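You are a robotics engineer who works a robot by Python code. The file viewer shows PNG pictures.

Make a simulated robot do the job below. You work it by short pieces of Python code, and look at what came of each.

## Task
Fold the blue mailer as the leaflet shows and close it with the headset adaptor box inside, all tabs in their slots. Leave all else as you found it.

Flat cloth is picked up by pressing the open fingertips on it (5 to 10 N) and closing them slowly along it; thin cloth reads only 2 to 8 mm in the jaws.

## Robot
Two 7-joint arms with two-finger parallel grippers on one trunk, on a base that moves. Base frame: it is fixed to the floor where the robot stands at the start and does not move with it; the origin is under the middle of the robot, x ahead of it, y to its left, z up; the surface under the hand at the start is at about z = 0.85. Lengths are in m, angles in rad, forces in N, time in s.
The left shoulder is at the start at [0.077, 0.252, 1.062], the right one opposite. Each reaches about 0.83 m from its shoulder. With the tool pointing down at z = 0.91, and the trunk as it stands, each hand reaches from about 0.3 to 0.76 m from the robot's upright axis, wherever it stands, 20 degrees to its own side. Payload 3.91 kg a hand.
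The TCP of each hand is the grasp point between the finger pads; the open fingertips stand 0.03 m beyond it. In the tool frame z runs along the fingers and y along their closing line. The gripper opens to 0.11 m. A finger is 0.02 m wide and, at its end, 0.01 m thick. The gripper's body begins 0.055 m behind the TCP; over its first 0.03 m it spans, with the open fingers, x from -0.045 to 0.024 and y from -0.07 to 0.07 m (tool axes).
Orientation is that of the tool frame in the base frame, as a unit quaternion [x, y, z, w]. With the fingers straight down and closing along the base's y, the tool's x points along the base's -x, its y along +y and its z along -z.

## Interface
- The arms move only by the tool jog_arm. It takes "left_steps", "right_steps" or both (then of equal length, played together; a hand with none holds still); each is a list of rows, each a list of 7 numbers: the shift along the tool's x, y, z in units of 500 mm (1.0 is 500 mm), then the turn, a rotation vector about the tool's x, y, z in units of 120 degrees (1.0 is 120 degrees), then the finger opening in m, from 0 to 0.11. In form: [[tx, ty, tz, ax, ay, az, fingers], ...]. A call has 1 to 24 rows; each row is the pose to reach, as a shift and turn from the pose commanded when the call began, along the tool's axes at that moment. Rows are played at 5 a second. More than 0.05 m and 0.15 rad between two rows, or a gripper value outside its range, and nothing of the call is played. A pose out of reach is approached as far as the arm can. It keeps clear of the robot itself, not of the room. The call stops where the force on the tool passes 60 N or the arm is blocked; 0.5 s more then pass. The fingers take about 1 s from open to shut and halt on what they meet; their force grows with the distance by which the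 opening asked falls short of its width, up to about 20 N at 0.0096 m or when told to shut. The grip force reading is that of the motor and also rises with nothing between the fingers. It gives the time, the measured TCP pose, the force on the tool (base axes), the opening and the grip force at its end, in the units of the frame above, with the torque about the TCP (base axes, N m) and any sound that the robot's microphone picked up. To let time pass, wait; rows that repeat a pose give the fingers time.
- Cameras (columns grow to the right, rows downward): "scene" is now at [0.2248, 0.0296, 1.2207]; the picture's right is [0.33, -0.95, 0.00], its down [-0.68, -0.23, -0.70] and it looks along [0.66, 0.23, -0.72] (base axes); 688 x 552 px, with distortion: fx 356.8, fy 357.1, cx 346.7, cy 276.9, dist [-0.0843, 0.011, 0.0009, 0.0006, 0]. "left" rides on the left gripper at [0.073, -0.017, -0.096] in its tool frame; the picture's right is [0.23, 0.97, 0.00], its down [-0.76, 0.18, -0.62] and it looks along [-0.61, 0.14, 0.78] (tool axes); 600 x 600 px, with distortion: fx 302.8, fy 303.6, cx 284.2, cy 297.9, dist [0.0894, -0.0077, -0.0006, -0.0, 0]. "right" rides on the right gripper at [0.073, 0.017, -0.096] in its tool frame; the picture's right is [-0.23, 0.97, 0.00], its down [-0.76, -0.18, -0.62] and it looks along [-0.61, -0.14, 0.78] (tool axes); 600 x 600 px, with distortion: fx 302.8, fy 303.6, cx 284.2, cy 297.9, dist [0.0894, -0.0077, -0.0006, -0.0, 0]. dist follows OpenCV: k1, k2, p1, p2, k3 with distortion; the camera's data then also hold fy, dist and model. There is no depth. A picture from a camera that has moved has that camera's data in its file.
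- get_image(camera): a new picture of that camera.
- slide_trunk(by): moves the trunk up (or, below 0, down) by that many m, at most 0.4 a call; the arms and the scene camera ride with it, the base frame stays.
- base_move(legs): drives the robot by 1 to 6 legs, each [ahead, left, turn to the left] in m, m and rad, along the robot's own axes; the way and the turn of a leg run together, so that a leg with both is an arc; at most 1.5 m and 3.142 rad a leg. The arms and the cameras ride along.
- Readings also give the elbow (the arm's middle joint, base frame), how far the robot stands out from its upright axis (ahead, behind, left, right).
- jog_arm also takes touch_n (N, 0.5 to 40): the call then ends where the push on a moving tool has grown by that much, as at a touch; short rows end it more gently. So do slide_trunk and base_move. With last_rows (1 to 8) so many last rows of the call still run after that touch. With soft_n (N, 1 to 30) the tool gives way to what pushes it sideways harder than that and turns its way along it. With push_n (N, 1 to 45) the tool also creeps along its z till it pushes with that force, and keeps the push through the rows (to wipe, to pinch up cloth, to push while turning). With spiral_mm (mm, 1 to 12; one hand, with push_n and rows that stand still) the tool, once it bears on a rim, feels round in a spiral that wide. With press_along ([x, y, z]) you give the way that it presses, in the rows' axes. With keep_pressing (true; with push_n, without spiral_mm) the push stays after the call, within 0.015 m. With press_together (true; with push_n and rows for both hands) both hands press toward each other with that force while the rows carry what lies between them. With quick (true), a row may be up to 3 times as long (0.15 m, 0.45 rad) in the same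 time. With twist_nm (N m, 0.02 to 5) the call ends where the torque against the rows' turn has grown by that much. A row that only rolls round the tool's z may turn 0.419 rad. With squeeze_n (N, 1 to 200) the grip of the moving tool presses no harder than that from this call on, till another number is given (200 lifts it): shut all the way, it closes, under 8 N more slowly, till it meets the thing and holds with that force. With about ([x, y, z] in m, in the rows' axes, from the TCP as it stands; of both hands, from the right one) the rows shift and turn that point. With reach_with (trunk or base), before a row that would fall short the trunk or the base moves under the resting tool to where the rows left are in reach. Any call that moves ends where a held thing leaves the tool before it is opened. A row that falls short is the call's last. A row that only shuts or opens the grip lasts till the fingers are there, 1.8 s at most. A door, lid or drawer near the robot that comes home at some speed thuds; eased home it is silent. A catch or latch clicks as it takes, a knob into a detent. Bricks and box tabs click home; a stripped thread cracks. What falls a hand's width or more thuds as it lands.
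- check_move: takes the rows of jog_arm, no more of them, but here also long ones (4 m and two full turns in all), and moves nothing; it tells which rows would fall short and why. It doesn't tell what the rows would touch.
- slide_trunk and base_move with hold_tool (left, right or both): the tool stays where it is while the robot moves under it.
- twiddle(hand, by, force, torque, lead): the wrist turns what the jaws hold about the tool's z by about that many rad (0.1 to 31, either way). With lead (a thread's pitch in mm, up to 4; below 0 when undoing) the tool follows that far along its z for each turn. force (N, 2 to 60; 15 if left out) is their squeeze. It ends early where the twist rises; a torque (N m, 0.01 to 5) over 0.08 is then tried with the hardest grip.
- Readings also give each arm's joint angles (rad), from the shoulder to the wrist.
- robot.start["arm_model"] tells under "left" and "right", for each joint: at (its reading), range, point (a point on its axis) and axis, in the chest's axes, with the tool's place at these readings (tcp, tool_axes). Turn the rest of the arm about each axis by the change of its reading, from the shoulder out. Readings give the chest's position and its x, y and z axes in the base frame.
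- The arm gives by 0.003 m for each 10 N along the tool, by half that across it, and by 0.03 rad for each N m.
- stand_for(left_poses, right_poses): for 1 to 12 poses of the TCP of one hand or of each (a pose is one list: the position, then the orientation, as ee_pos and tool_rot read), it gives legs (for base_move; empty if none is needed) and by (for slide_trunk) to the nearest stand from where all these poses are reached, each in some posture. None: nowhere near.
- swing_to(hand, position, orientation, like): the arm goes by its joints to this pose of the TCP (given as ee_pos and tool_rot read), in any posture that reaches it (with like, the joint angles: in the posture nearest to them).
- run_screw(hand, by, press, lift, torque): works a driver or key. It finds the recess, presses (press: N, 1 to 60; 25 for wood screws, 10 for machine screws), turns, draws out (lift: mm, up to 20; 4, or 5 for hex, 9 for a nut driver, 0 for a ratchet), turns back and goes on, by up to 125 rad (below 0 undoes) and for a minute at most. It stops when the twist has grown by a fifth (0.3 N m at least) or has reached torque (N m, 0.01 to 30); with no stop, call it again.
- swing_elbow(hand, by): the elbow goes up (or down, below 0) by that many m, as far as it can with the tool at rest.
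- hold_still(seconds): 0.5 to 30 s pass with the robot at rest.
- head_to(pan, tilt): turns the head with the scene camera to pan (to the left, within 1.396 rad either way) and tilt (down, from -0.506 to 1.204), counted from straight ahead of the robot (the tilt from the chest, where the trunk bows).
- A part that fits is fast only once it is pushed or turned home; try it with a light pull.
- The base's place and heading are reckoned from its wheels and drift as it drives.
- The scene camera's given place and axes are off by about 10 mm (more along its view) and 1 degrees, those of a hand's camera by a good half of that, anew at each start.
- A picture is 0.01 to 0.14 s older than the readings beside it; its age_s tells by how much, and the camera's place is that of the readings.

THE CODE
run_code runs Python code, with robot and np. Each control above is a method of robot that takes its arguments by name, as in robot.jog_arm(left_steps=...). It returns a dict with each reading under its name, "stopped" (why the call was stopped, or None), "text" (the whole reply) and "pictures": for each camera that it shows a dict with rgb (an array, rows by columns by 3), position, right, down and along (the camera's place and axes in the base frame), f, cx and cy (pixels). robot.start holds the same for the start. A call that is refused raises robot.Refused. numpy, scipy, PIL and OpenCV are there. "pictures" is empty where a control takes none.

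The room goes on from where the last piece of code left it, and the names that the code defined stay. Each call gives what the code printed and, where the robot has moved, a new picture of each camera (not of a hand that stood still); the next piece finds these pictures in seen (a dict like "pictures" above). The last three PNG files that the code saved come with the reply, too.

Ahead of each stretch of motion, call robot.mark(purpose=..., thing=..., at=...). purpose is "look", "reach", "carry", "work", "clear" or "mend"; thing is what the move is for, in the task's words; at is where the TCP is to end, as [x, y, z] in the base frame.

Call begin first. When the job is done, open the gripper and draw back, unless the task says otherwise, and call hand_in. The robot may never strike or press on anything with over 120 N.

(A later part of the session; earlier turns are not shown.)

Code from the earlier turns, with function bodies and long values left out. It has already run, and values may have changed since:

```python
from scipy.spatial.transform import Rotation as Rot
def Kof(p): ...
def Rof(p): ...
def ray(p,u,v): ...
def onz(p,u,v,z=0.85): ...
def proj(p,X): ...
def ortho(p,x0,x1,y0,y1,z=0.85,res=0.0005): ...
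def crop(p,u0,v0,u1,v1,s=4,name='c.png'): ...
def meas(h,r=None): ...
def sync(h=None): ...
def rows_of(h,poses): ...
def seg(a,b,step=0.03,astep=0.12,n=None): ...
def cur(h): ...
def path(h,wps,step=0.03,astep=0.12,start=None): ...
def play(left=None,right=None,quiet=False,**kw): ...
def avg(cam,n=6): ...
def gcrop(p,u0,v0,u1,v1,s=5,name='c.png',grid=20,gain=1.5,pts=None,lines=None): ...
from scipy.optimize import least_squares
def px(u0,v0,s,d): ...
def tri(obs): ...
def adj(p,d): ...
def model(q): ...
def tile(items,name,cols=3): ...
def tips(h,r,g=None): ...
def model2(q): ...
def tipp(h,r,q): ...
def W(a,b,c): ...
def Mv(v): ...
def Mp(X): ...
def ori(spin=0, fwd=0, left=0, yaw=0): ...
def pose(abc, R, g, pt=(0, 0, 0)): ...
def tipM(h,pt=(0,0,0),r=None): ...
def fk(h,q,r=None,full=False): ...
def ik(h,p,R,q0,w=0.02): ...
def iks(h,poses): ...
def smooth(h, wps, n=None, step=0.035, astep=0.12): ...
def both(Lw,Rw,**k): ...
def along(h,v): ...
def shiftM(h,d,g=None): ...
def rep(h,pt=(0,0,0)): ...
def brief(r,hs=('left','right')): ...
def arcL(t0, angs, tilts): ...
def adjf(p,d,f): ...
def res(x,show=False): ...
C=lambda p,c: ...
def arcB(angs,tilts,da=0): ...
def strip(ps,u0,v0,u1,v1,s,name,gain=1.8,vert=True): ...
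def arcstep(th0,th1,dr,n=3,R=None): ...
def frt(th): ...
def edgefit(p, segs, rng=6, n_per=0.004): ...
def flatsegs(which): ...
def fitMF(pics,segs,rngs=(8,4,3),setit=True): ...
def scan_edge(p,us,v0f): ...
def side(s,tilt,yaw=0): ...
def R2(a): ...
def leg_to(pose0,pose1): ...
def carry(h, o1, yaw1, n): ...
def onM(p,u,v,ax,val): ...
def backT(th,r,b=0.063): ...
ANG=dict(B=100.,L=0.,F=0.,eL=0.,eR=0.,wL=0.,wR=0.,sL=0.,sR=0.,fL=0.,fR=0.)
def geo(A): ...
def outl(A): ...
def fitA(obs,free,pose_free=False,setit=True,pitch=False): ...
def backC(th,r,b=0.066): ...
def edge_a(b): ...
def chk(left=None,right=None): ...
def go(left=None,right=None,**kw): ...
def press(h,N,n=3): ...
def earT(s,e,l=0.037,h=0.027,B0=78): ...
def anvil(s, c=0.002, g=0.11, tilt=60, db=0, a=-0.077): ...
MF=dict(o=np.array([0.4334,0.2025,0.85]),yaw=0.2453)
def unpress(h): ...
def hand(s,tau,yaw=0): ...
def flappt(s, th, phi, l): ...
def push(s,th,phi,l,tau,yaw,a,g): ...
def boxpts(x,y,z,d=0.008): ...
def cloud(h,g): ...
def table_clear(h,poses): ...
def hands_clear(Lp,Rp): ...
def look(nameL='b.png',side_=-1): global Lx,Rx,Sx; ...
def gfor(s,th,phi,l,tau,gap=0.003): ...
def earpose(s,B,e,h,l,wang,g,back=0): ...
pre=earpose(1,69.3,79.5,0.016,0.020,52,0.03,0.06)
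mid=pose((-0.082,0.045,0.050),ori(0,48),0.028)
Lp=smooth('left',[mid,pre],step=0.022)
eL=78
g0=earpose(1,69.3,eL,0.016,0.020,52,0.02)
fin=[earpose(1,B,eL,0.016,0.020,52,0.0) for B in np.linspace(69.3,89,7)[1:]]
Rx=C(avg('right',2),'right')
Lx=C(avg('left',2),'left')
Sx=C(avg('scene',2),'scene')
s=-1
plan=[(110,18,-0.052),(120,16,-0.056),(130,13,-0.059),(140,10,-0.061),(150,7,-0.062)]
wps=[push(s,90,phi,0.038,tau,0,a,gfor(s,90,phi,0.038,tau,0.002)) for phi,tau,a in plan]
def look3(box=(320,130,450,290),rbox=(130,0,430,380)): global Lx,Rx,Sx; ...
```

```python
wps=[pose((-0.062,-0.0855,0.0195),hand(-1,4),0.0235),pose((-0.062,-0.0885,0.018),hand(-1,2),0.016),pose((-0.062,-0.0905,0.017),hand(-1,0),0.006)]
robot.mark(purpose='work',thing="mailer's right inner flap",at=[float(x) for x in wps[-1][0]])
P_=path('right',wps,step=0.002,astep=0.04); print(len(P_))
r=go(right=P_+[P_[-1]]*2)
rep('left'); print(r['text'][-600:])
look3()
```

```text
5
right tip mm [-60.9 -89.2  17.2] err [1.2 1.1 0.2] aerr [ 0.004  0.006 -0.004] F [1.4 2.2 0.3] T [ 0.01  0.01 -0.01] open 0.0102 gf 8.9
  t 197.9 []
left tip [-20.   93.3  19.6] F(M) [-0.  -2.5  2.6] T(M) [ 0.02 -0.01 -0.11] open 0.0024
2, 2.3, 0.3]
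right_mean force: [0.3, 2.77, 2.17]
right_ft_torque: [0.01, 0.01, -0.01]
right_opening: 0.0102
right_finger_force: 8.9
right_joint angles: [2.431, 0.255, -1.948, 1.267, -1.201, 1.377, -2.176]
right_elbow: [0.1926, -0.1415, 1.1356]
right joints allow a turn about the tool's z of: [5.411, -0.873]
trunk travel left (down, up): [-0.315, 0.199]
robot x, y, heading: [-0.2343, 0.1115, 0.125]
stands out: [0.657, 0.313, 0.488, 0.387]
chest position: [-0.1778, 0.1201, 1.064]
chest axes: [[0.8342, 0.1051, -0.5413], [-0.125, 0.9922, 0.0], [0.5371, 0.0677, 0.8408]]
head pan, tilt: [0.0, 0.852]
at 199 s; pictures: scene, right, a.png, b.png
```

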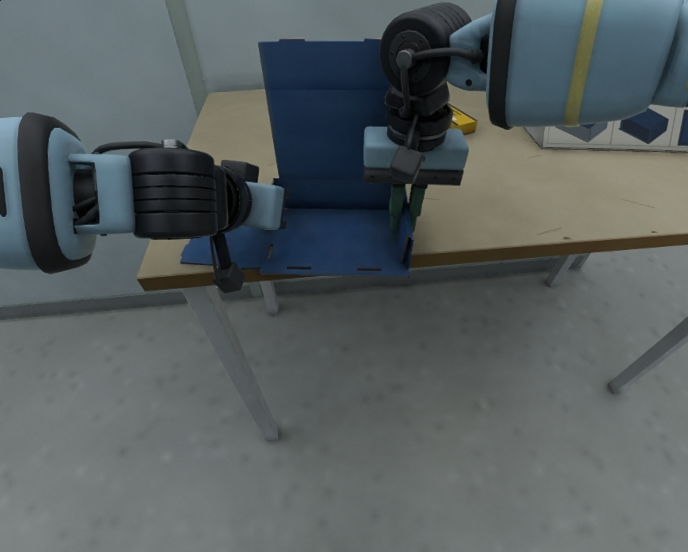

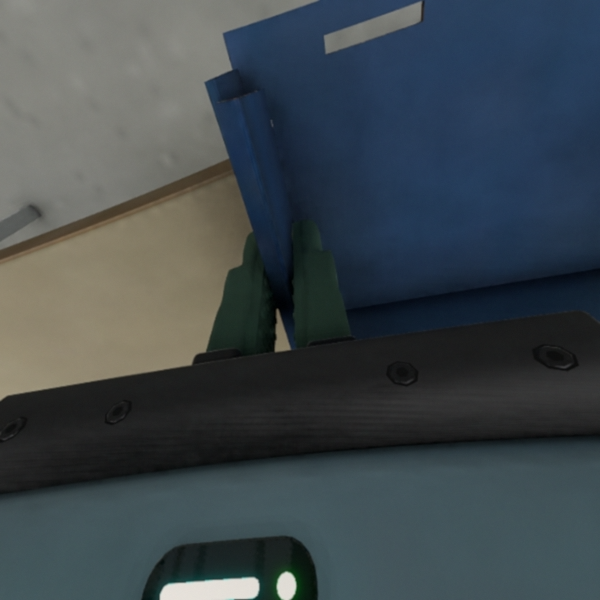

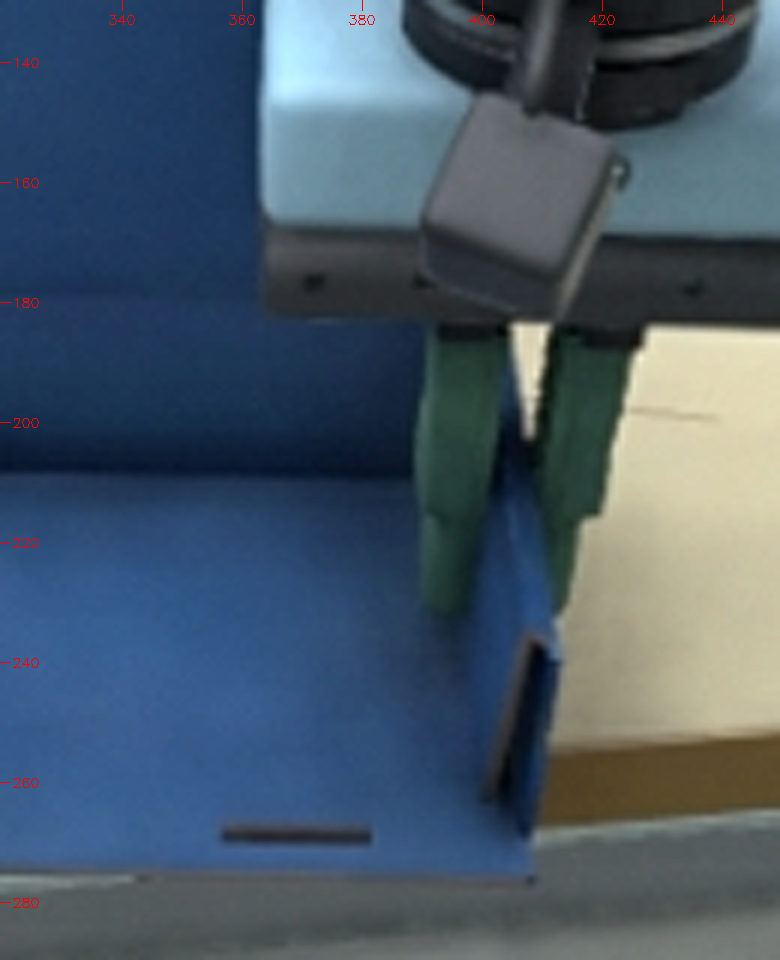

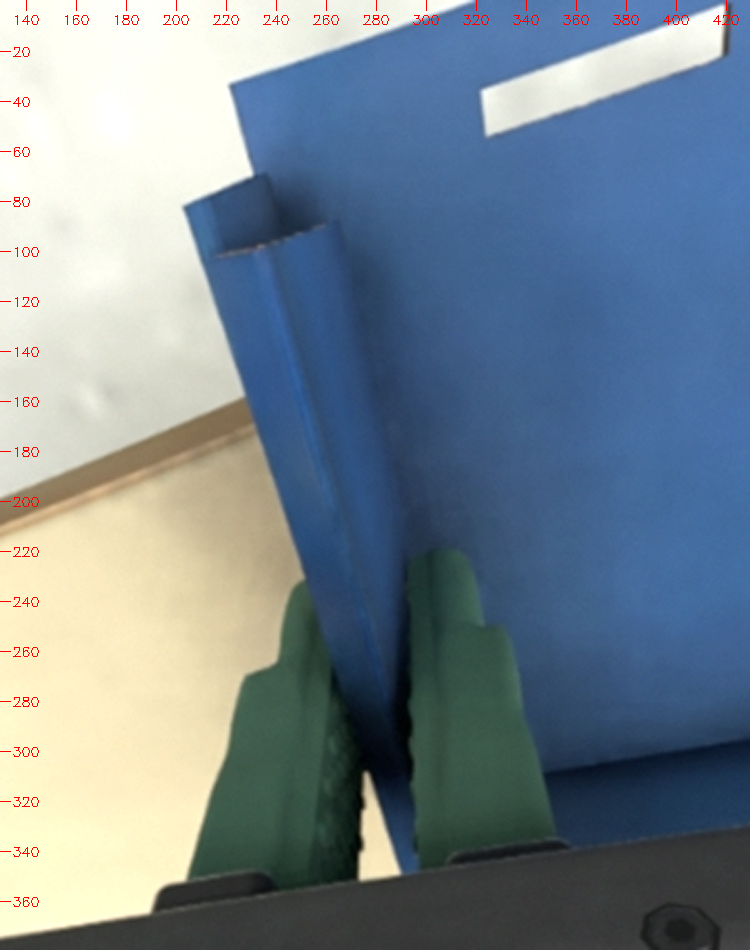

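```python
r=go(right=[shiftM('right',(0.001,0.001,0),0.0)]*2)
rep('left'); print(r['text'])
look3(box=(370,200,430,290),rbox=(190,20,330,260))
gcrop(Sx,375,205,430,285,12,'a.png',gain=2.2)
gcrop(Rx,190,50,330,260,5,'b.png',gain=2.2)
```

```text
right tip mm [-61.4 -89.5  16.5] err [-0.3 -0.  -0.5] aerr [ 0.     0.004 -0.002] F [-0.2  0.   2.5] T [-0.17  0.05  0.02] open 0.0084 gf 20.0
  t 199.5 []
left tip [-19.1  94.9  20.2] F(M) [-0.6 -1.6  1.8] T(M) [-0.06 -0.13 -0.12] open 0.0024
time_s: 199.5
left_ee_pos: [0.3709, 0.2953, 0.8891]
left_tool_rot: [0.055, 0.901, -0.026, 0.43]
left_wrist_force: [-0.5, -1.6, 1.8]
left_ft_torque: [-0.05, -0.13, -0.12]
left_opening: 0.0024
left_finger_force: 20.1
left_joint angles: [2.264, 0.607, -1.857, 1.895, 0.688, -1.0, 1.408]
left_elbow: [0.0727, 0.57, 1.0769]
right_ee_pos: [0.3679, 0.1051, 0.8965]
right_tool_rot: [-0.042, 0.999, 0.0, -0.002]
right_wrist_force: [-0.2, 0.0, 2.5]
right_ft_torque: [-0.17, 0.04, 0.02]
right_opening: 0.0084
right_finger_force: 20.0
right_joint angles: [2.429, 0.25, -1.95, 1.262, -1.204, 1.381, -2.178]
right_elbow: [0.1959, -0.1444, 1.1347]
right joints allow a turn about the tool's z of: [5.411, -0.873]
trunk travel left (down, up): [-0.315, 0.199]
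robot x, y, heading: [-0.2343, 0.1115, 0.125]
stands out: [0.658, 0.314, 0.488, 0.385]
chest position: [-0.178, 0.1199, 1.064]
chest axes: [[0.8343, 0.1051, -0.5411], [-0.1249, 0.9922, 0.0001], [0.5369, 0.0675, 0.8409]]
head pan, tilt: [0.0, 0.852]
at 200 s; pictures: scene, a.png, b.png
```

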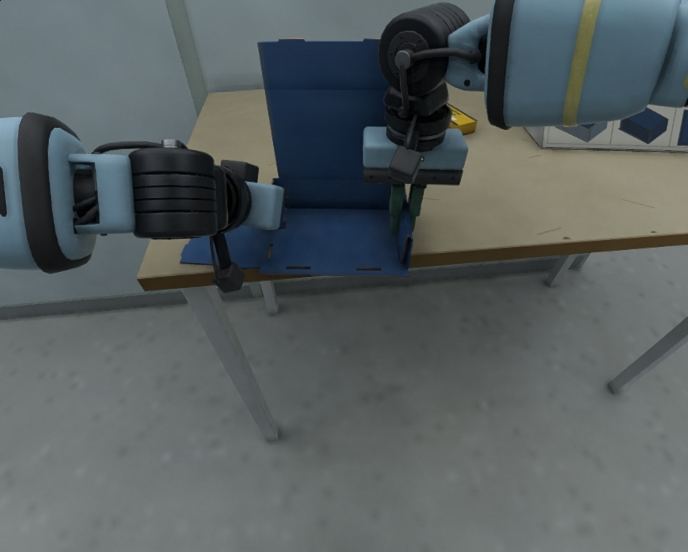

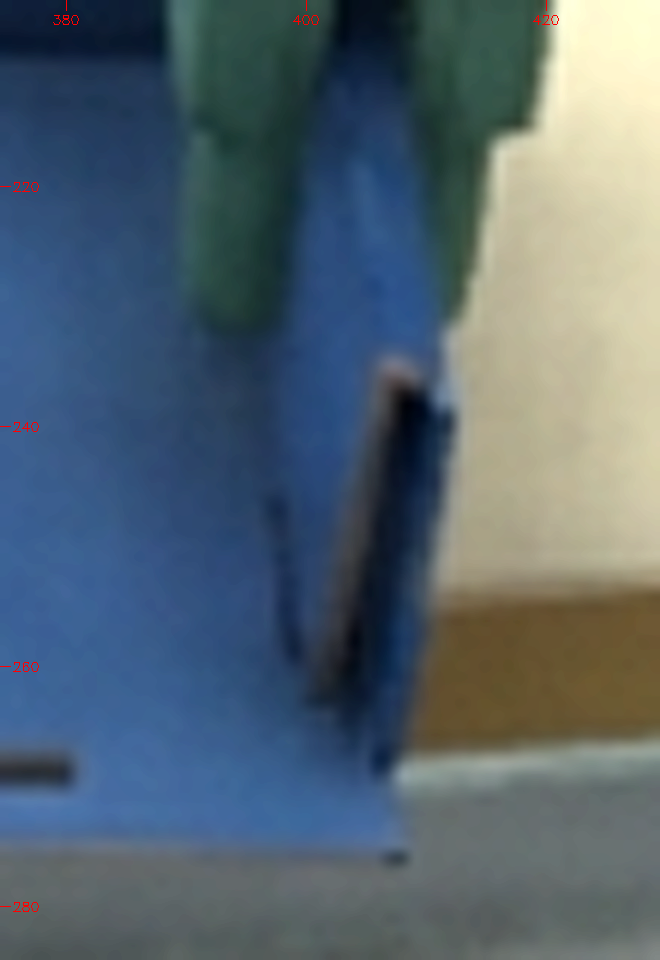

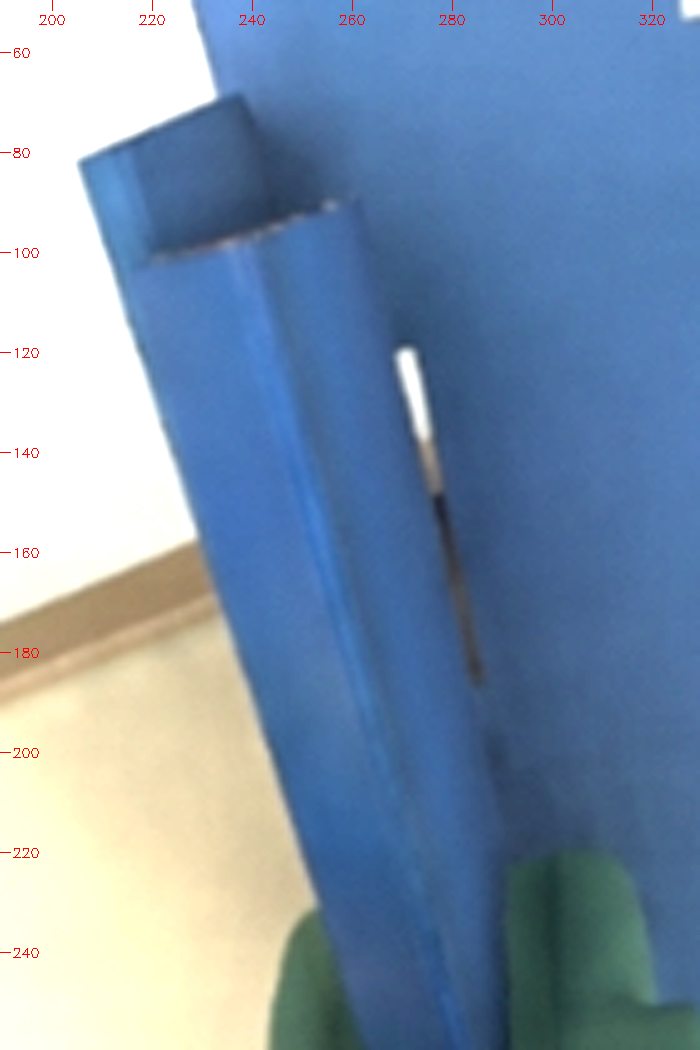

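```python
ANG.update(wR=90,sR=65,fR=115)
obsS={'R_fNO':(401.3,262.5),'R_spN':(407.3,235.3),'R_wNO':(411,239),'R_bN':(407.8,275.5),'R_wNI':(406.5,268),'L_bN':(257.8,274.3)}
obsR={'R_wNO':(210,80.5),'R_spN':(235,98.5),'R_fNO':(257,90.5),'R_wNI':(235,69.5)}
fitA([(Sx,obsS),(Rx,obsR)],['wR','sR','fR'],pose_free=True,setit=False)
fitA([(Sx,obsS),(Rx,obsR)],['wR','sR','fR'],pose_free=False)
P=geo(ANG)
for k in ['R_spN','R_fNO','R_t1n','R_wNO']: print(k,np.round(P[k]*1000,1))
gcrop(Sx,375,205,430,285,12,'a.png',gain=2.2,lines=outl(ANG))
gcrop(Rx,190,20,330,260,5,'b.png',gain=2.2,lines=outl(ANG))
```

```text
{'wR': 91.4, 'sR': 58.2, 'fR': 120.0, 'dx': 0.7, 'dy': 2.3, 'dyaw': 0.4, 'pitch': -0.0} res [-0.  -0.1 -0.7 -1.5 -0.2 -1.1 -0.5 -0.3 -0.1  1.  -0.5 -0.4  0.1  0.8 -0.3 -1.  -0.2 -0.6 -0.2  0.6]
{'wR': 93.5, 'sR': 54.2, 'fR': 122.1, 'dx': 0.0, 'dy': 0.0, 'dyaw': 0.0, 'pitch': 0.0} res [-0.2  0.7 -0.9 -0.8 -0.5 -0.2  0.6  0.6  1.1  1.9  0.5 -0.2 -0.4 -8.4 -0.9 -9.5 -0.5 -5.9 -5.3 -3.8]
R_spN [-120.5  -86.2   58.6]
R_fNO [-117.5  -85.9    7.5]
R_t1n [-104.6  -85.9    4.5]
R_wNO [-124.3  -91.    55.5]
Traceback (most recent call last):
  File "code89", line 9, in <module>
    gcrop(Rx,190,20,330,260,5,'b.png',gain=2.2,lines=outl(ANG))
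    ~~~~~^^^^^^^^^^^^^^^^^^^^^^^^^^^^^^^^^^^^^^^^^^^^^^^^^^^^^^
  File "code6", line 16, in gcrop
    uv=proj(p,Q); cv2.polylines(im,[np.array([f(*q) for q in uv],np.int32)],False,(255,60,0),1,cv2.LINE_AA)
                                    ~~~~~~~~^^^^^^^^^^^^^^^^^^^^^^^^^^^^^^
OverflowError: Python integer -6796626280 out of bounds for int32
at 200 s; pictures: a.png
```

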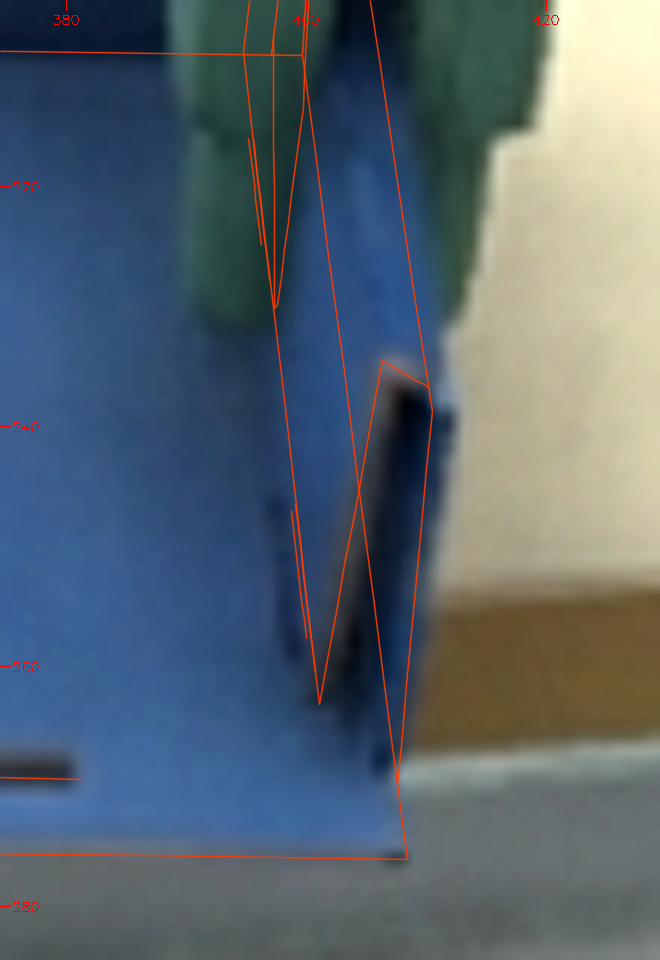

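```python
c0=cur('right'); tgt=shiftM('right',(0,0,-0.016))
robot.mark(purpose='work',thing="right inner flap's tabs",at=[float(x) for x in c0[0]-[0,0,0.005]])
r=go(right=seg(c0,tgt,n=5))
rep('left')
look3()
gcrop(Sx,375,205,430,285,12,'a.png',gain=2.2)
gcrop(Rx,170,0,330,260,4,'b.png',gain=2.2)
```

```text
right tip mm [-60.4 -89.   14.7] err [ 0.5  0.4 13.7] aerr [ 0.002 -0.004 -0.002] F [-1.3 -2.2 25.4] T [-0.26  0.06  0.07] open 0.0089 gf 19.3
  t 201.0 []
left tip [-21.1  95.9  21. ] F(M) [ 1.1 -0.6  0.6] T(M) [ 0.   -0.09  0.  ] open 0.0024
at 201 s; pictures: scene, a.png, b.png
```

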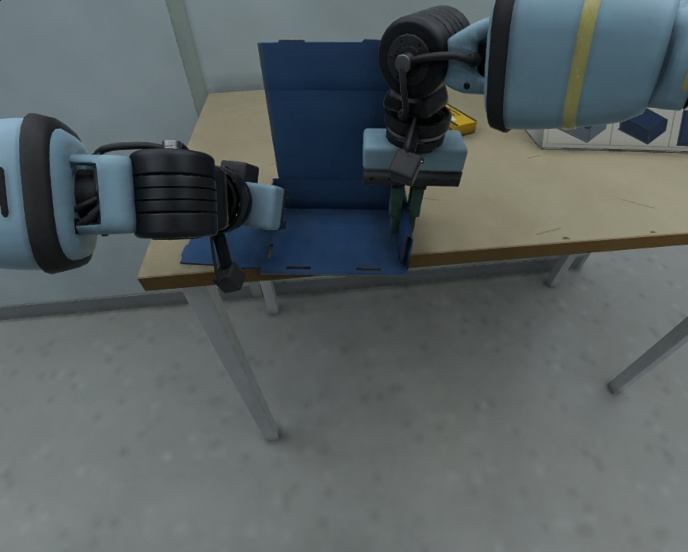

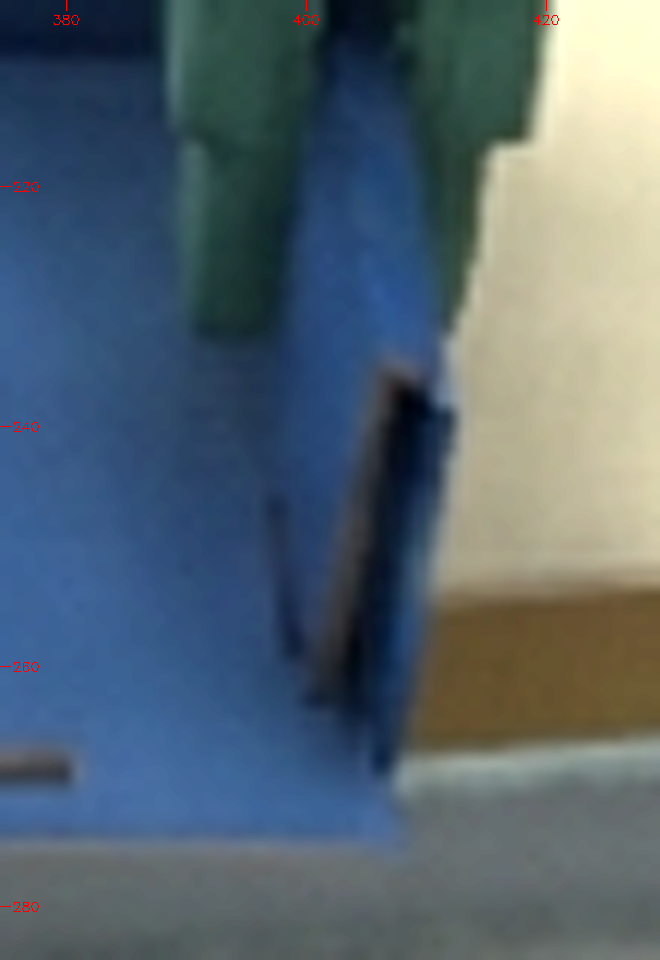

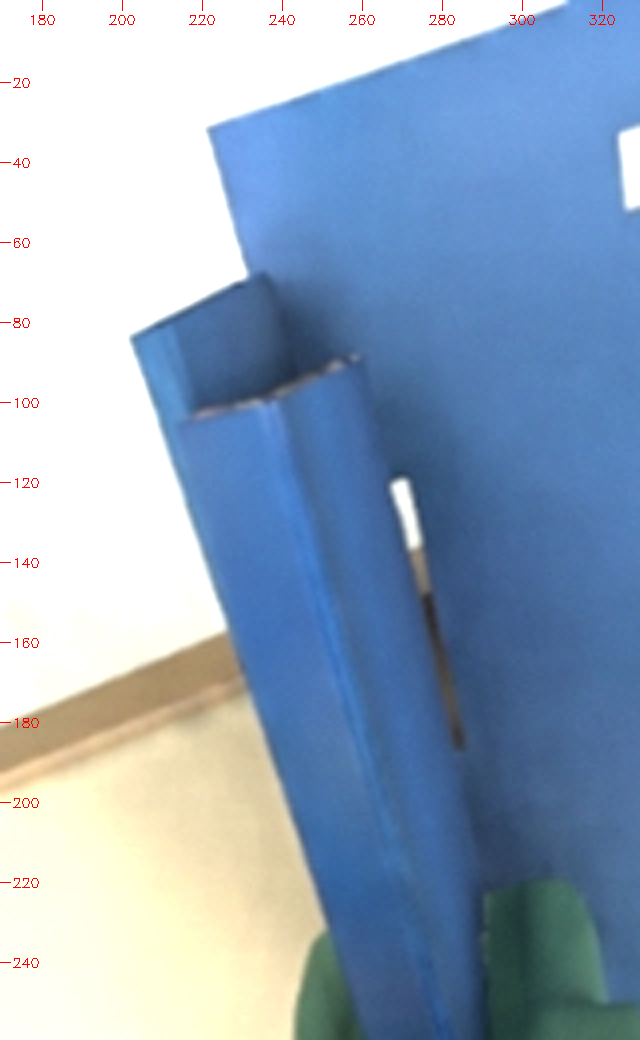

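```python
c1=cur('right'); tgt=shiftM('right',(0,0,-0.012))
r=go(right=seg(c1,tgt,n=4))
rep('left')
look3()
gcrop(Sx,375,205,430,285,12,'a.png',gain=2.2)
gcrop(Rx,170,0,330,260,4,'b.png',gain=2.2)
```

```text
right tip mm [-59.1 -89.6   2.6] err [ 1.7 -0.1 13.6] aerr [-0.    -0.004  0.002] F [-1.4 -2.  25. ] T [-0.2   0.01  0.1 ] open 0.009 gf 20.3
  t 202.0 []
left tip [-21.3  95.8  21.4] F(M) [ 1.5 -0.2  0.4] T(M) [ 0.03 -0.08  0.02] open 0.0024
at 202 s; pictures: scene, right, a.png, b.png
```

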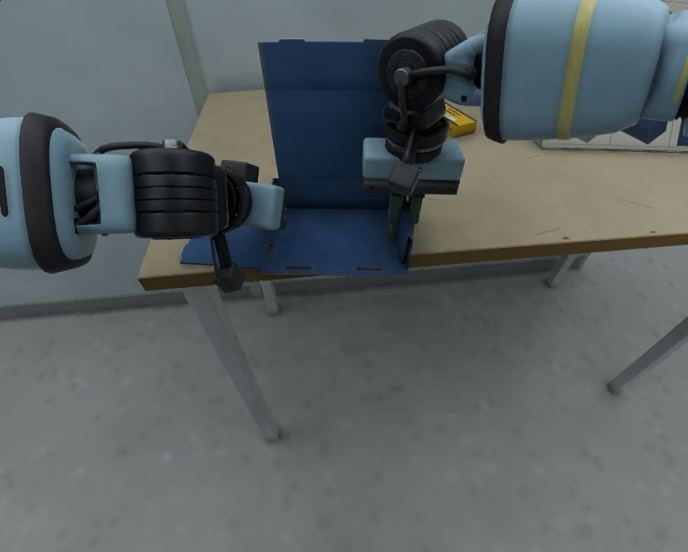

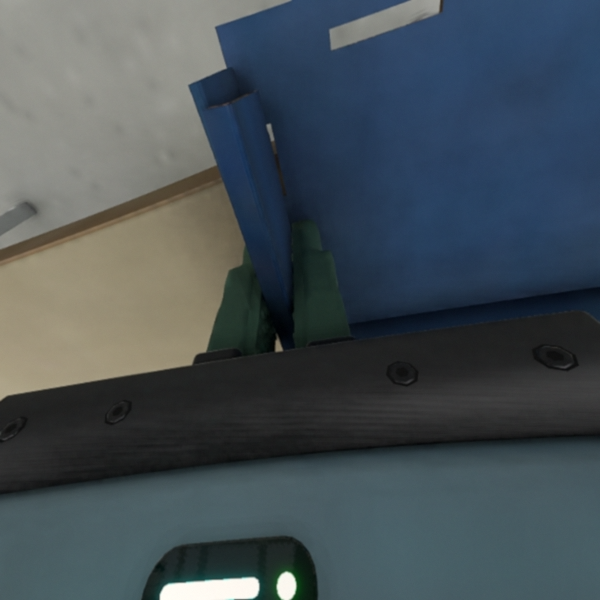

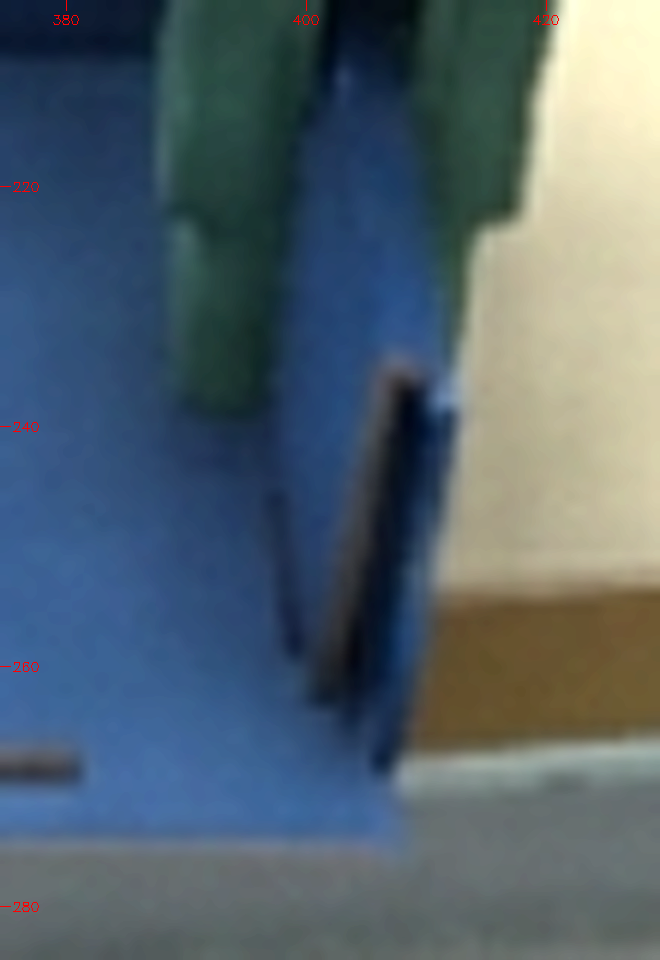

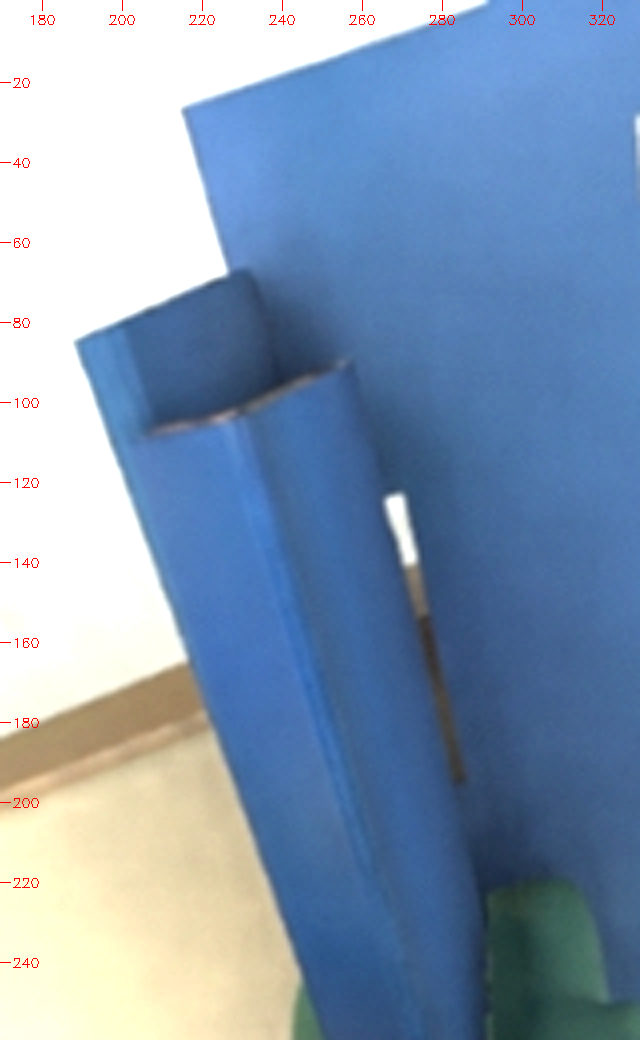

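```python
def ridge(s,c,g,t=48,a=-0.019,b=0.0898): return pose((a,s*b,c),ori(0,t),g)
w0=pose((-0.060,-0.0898,0.004),ori(0,0),0.0)
w1=pose((-0.056,-0.0898,0.014),ori(0,8),0.0085)
w2=ridge(-1,0.032,0.0085)
Pth=[w0]+path('right',[w1,w2],step=0.012,astep=0.1,start=w0)
print(len(Pth),chk(right=Pth+[ridge(-1,0.008,0.005)]),hands_clear([cur('left')],Pth),table_clear('right',Pth[2:]+[ridge(-1,0.016,0.009)]))
print({k:(v.min(0).round(3),v.max(0).round(3)) for k,v in cloud('right',0.009).items()})
```

```text
10 True [0.053 0.052 0.053 0.053 0.053 0.052 0.052 0.053 0.052 0.053] {'fingers': (0.0086, 8), 'body': (0.0536, 8), 'cam': (0.0686, 8)}
{'fingers': (array([-0.01 , -0.022, -0.055]), array([0.01 , 0.022, 0.03 ])), 'body': (array([-0.05 , -0.072, -0.24 ]), array([ 0.05 ,  0.072, -0.055])), 'cam': (array([ 0.058, -0.001, -0.128]), array([ 0.098,  0.035, -0.088]))}
at 202 s; pictures: scene
```

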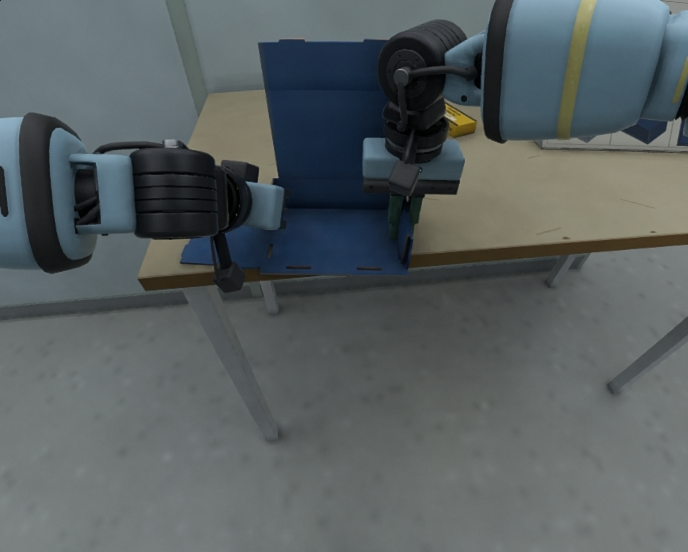

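```python
robot.mark(purpose='work',thing="right inner flap's tabs",at=[float(x) for x in ridge(-1,0.02,0.005)[0]])
w0b=(w0[0],w0[1],0.0085)
Pth=[w0,w0b]+path('right',[w1,w2],step=0.012,astep=0.1,start=w0b)
r=go(right=Pth)
rep('left')
look3()
gcrop(Sx,340,160,450,300,7,'a.png',gain=2.2)
gcrop(Rx,130,0,470,400,2.5,'b.png',gain=2.2)
```

```text
right tip mm [-20.3 -88.3  33. ] err [-1.1  1.   1.2] aerr [0.012 0.009 0.011] F [-4.4 -5.4 -0.8] T [0.17 0.31 0.53] open 0.0124 gf 8.7
  t 204.7 []
left tip [-17.   98.1  19.5] F(M) [5.3 5.4 3.1] T(M) [-0.29 -0.09  0.22] open 0.0031
at 205 s; pictures: scene, right, left, a.png, b.png
```

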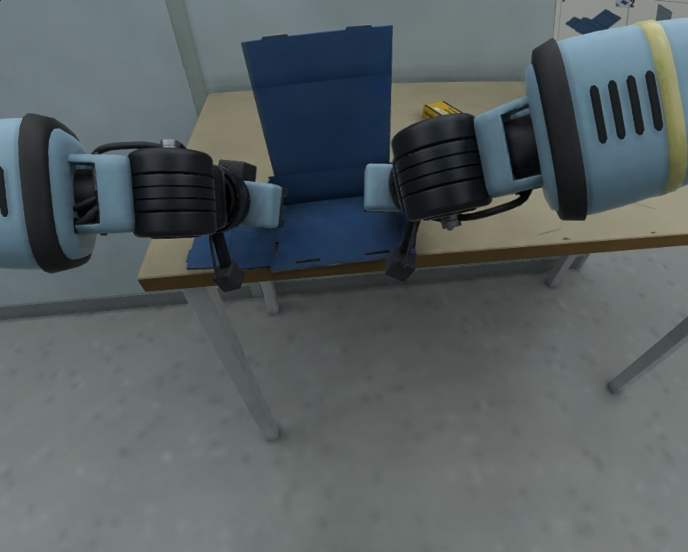

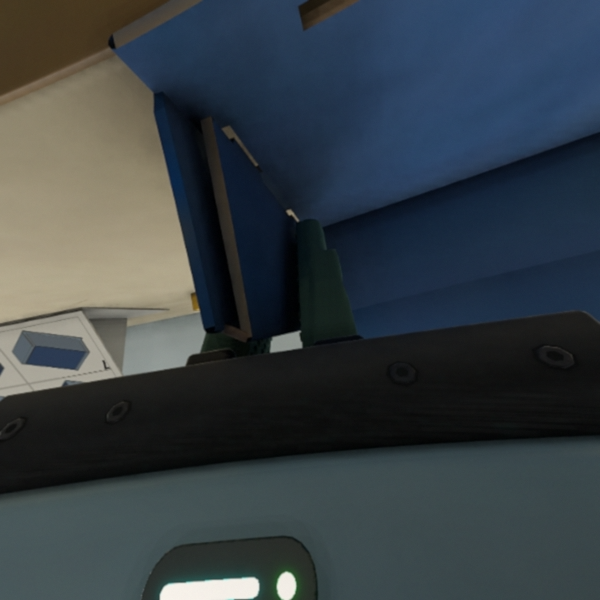

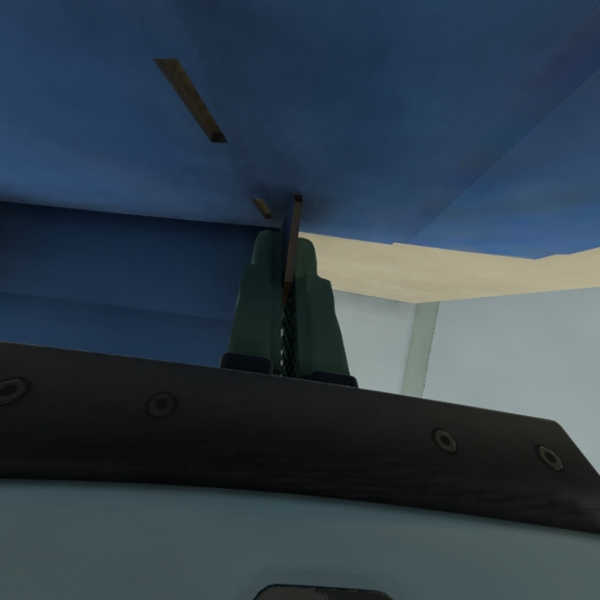

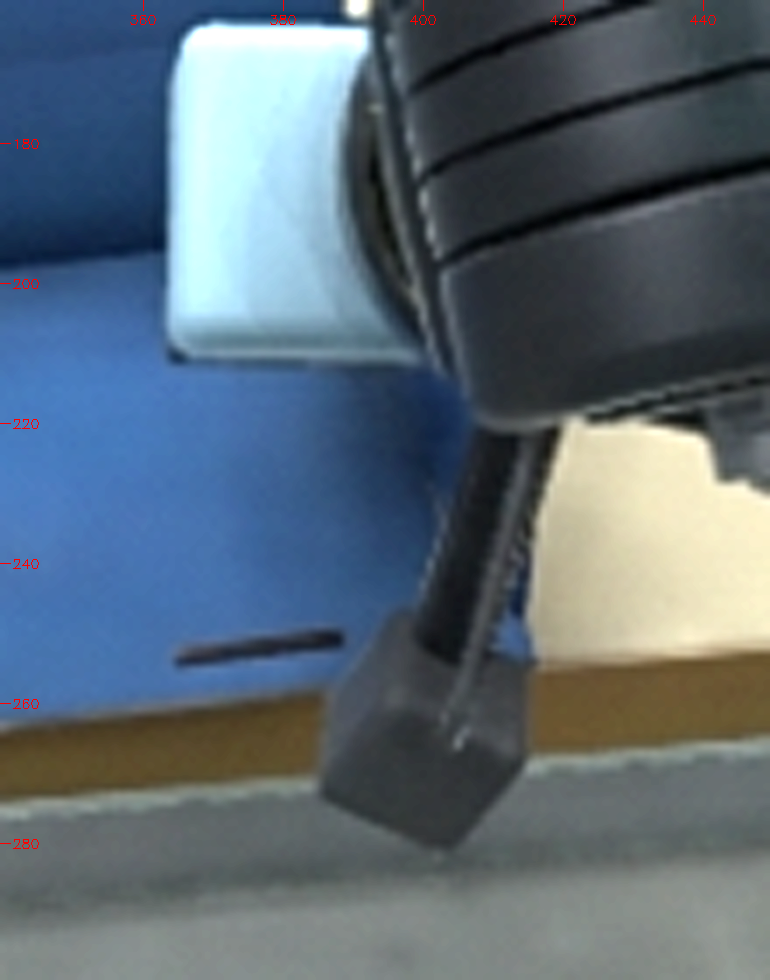

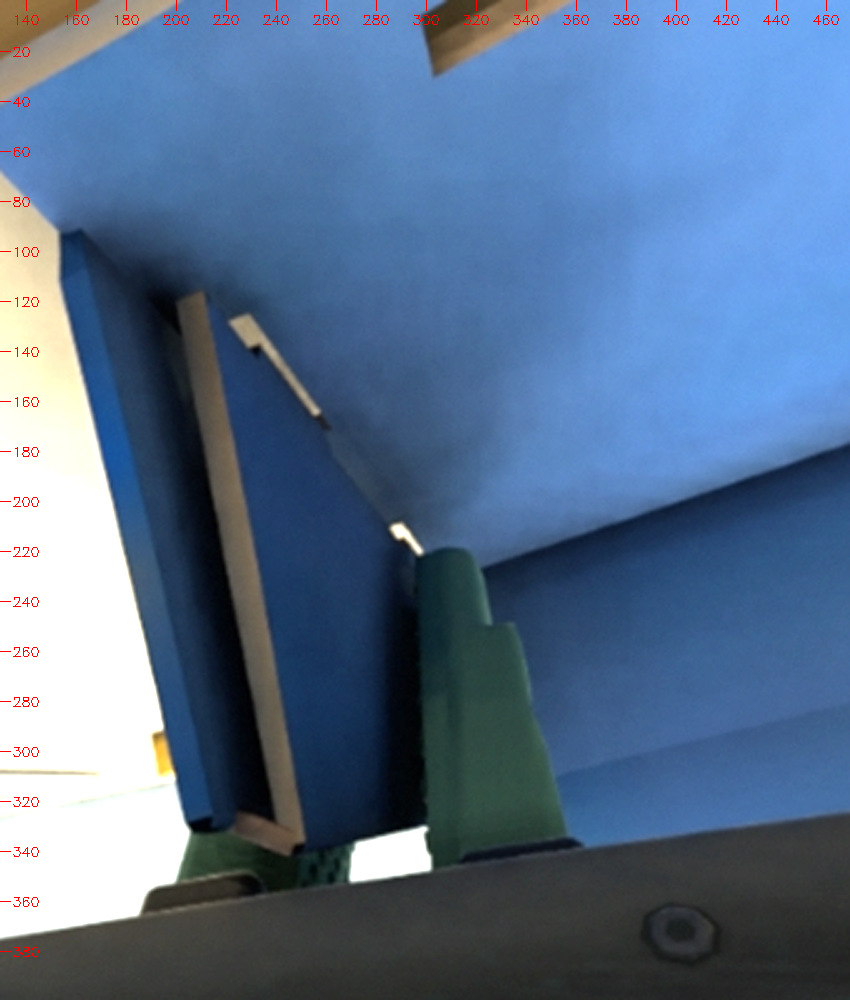

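```python
gcrop(Sx,170,180,430,290,5,'a.png',gain=2.2)
gcrop(Sx,230,15,410,210,5,'b.png',gain=2.0)
gcrop(Rx,90,0,380,240,4,'c.png',gain=2.2)
```

```text
at 205 s; pictures: a.png, b.png, c.png
```

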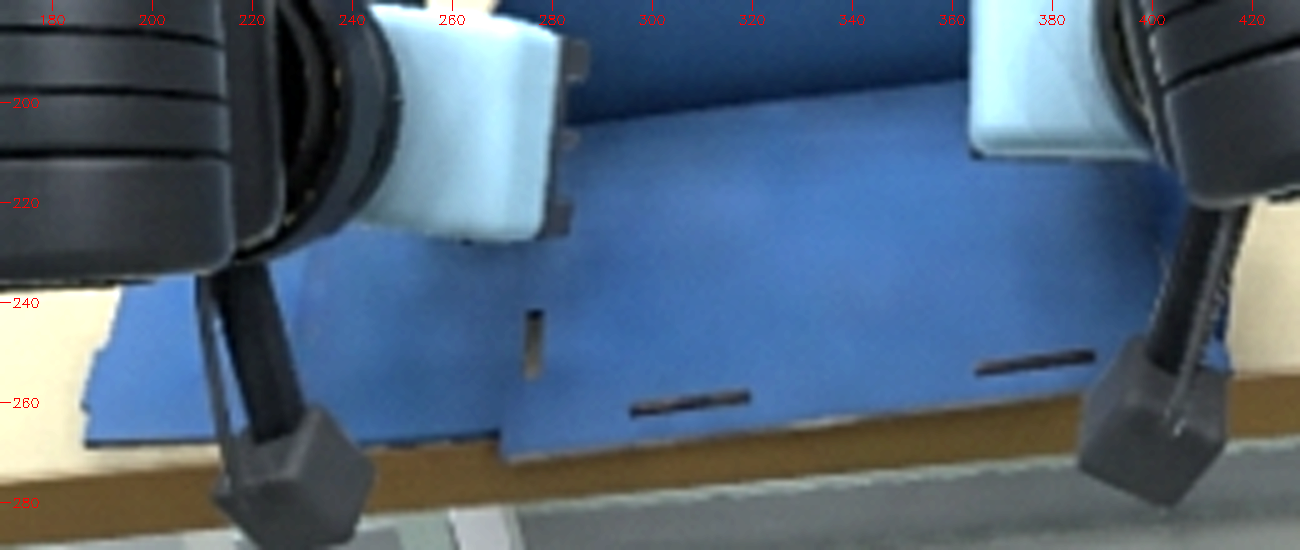

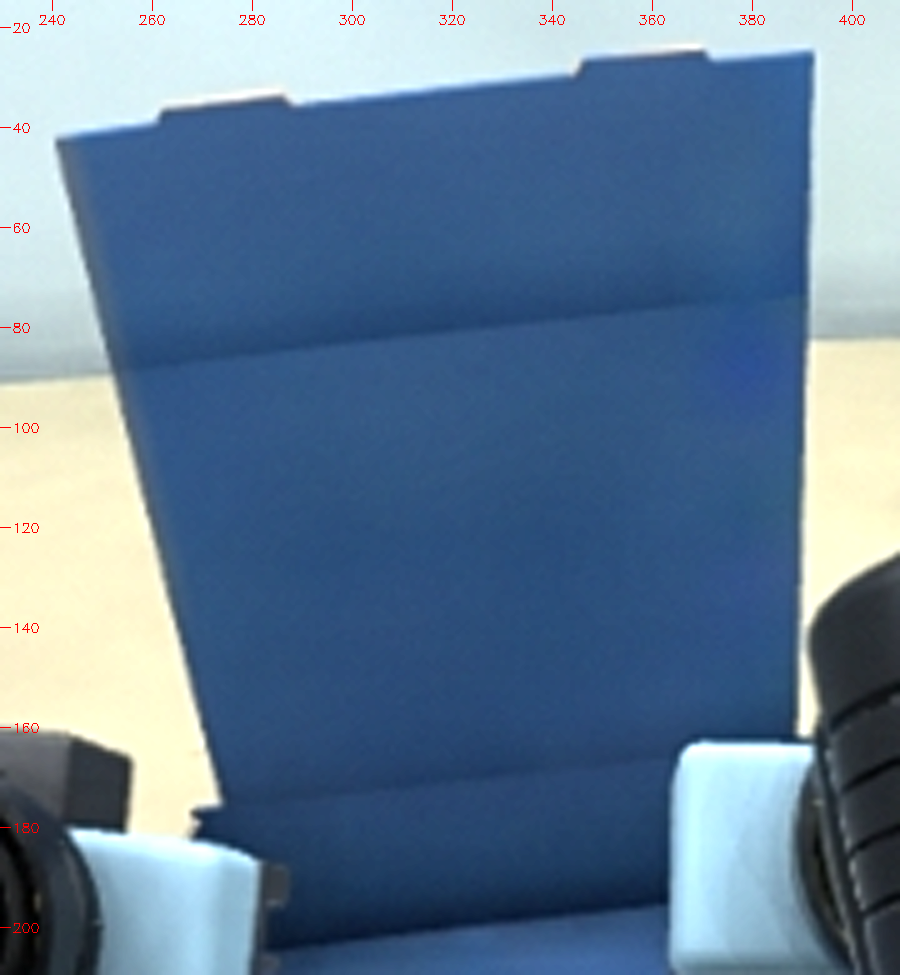

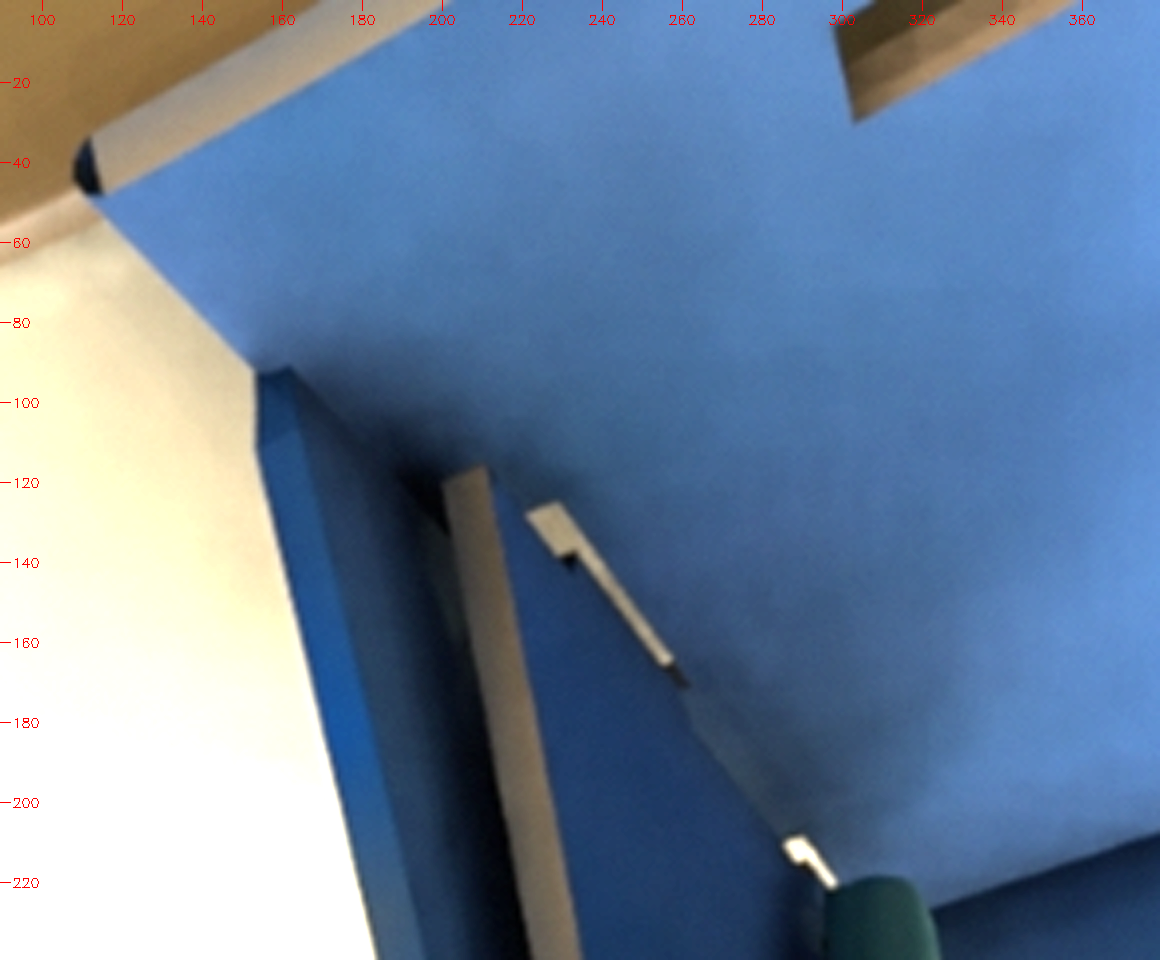

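```python
def fit6(obs,free,setit=False,lock=()):
    x0=[ANG[k] for k in free]+[0]*6; nf=len(free)
    def model(x):
        A=dict(ANG); A.update(zip(free,x)); P=geo(A); d=x[nf:]
        R0=Rot.from_euler('z',MF['yaw']); R=R0*Rot.from_euler('ZYX',d[3:6],degrees=True)
        return {k:MF['o']+R0.apply(d[:3]/1000)+R.apply(v) for k,v in P.items()}
    def f(x):
        Q=model(x); e=[]
        for p,o in obs: e+=list((proj(p,[Q[k] for k in o])-np.array(list(o.values()))).ravel())
        return np.r_[e,[x[nf+i]*(100 if i in lock else 0.01) for i in range(6)]]
    s_=least_squares(f,np.array(x0,float),loss='soft_l1',f_scale=1.5)
    print({k:round(float(v),1) for k,v in zip(list(free)+['da','db','dc','yaw','pitch','roll'],s_.x)},'res',np.round(s_.fun[:-6],1))
    Q=model(s_.x)
    if setit:
        ANG.update(zip(free,s_.x)); d=s_.x[nf:]; MF['o']=MF['o']+Rot.from_euler('z',MF['yaw']).apply([d[0]/1000,d[1]/1000,0]); MF['yaw']+=np.radians(d[3])
    return Q
obsS={'L_bN':(270.3,271.6),'L_fso':(295.5,262),'L_fsi':(319.5,259),'R_fsi':(364.7,253.8),'R_fso':(388.5,250.7),'L_s1n':(276.2,255.3),'L_s1f':(276.5,241.7),'L_lF':(241,42.3),'R_lF':(392.3,24.8),'L_sh':(268,176.2),'L_lr':(274.5,175.6),'R_bN':(415.7,253)}
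obsR={'R_bN':(112,41),'R_wNI':(156,93),'R_wNO':(213,328),'R_spN':(248,339),'R_fNO':(206,118)}
obsL={'L_s1n':(165,59),'L_s1f':(219,140)}
Q=fit6([(Sx,obsS),(Rx,obsR),(Lx,obsL)],['B','wR','sR','fR'])
for k in ['R_bN','R_bF','L_bN','L_bF','R_spN','R_spF','R_t1n','R_s1n','R_wNO','R_wFO']: print(k,np.round(Mp(Q[k])*1000,1))
```

```text
{'B': 91.5, 'wR': 90.4, 'sR': 56.3, 'fR': 121.2, 'da': 19.5, 'db': 2.4, 'dc': 8.5, 'yaw': 6.0, 'pitch': -1.6, 'roll': -4.7} res [-0.6 -1.3 -0.  -0.9  0.2 -0.8 -0.7 -0.9 -0.1 -0.6  0.1 -0.8  0.6 -1.  -1.2  1.2 -2.3 -0.   0.8 -1.   0.5 -1.2 -0.1  0.   2.  -0.3 -0.8 -5.5  1.4
  1.5 -1.3 -1.3  0.3  0.9 -0.6 -0.1 -3.3 -0. ]
R_bN [-105.1 -104.8   15. ]
R_bF [ 28.9 -90.8  18.7]
L_bN [-124.2   82.    -0.5]
L_bF [ 9.9 96.   3.2]
R_spN [-93.4 -93.8  71. ]
R_spF [ 23.2 -81.6  74.2]
R_t1n [-75.9 -94.5  17.4]
R_s1n [-79.1 -94.7  15.2]
R_wNO [-96.6 -99.1  68.2]
R_wFO [ 28.  -86.1  71.6]
at 205 s; pictures: none, as the robot has not moved
```

```python
uvs=proj(Lx,[Q[k] for k in ['L_s1n','L_s1f','L_s2n','L_s2f','L_wFO','L_fFO','L_eN2','L_eON','L_eOF','L_bF']]); print(np.round(uvs,1))
gcrop(Lx,130,40,600,340,2.6,'a.png',gain=2.5,pts=[Q[k] for k in ['L_s1n','L_s1f','L_s2n','L_s2f','L_wFO','L_fFO','L_eN2','L_eON','L_eOF','L_bF']])
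```

```text
[[164.4  58.9]
 [215.7 140. ]
 [250.5 194.5]
 [264.  215.6]
 [384.2 232.3]
 [519.3 233.9]
 [281.9 191.5]
 [281.4 197.5]
 [273.2 274.8]
 [283.5 226.1]]
at 205 s; pictures: a.png
```

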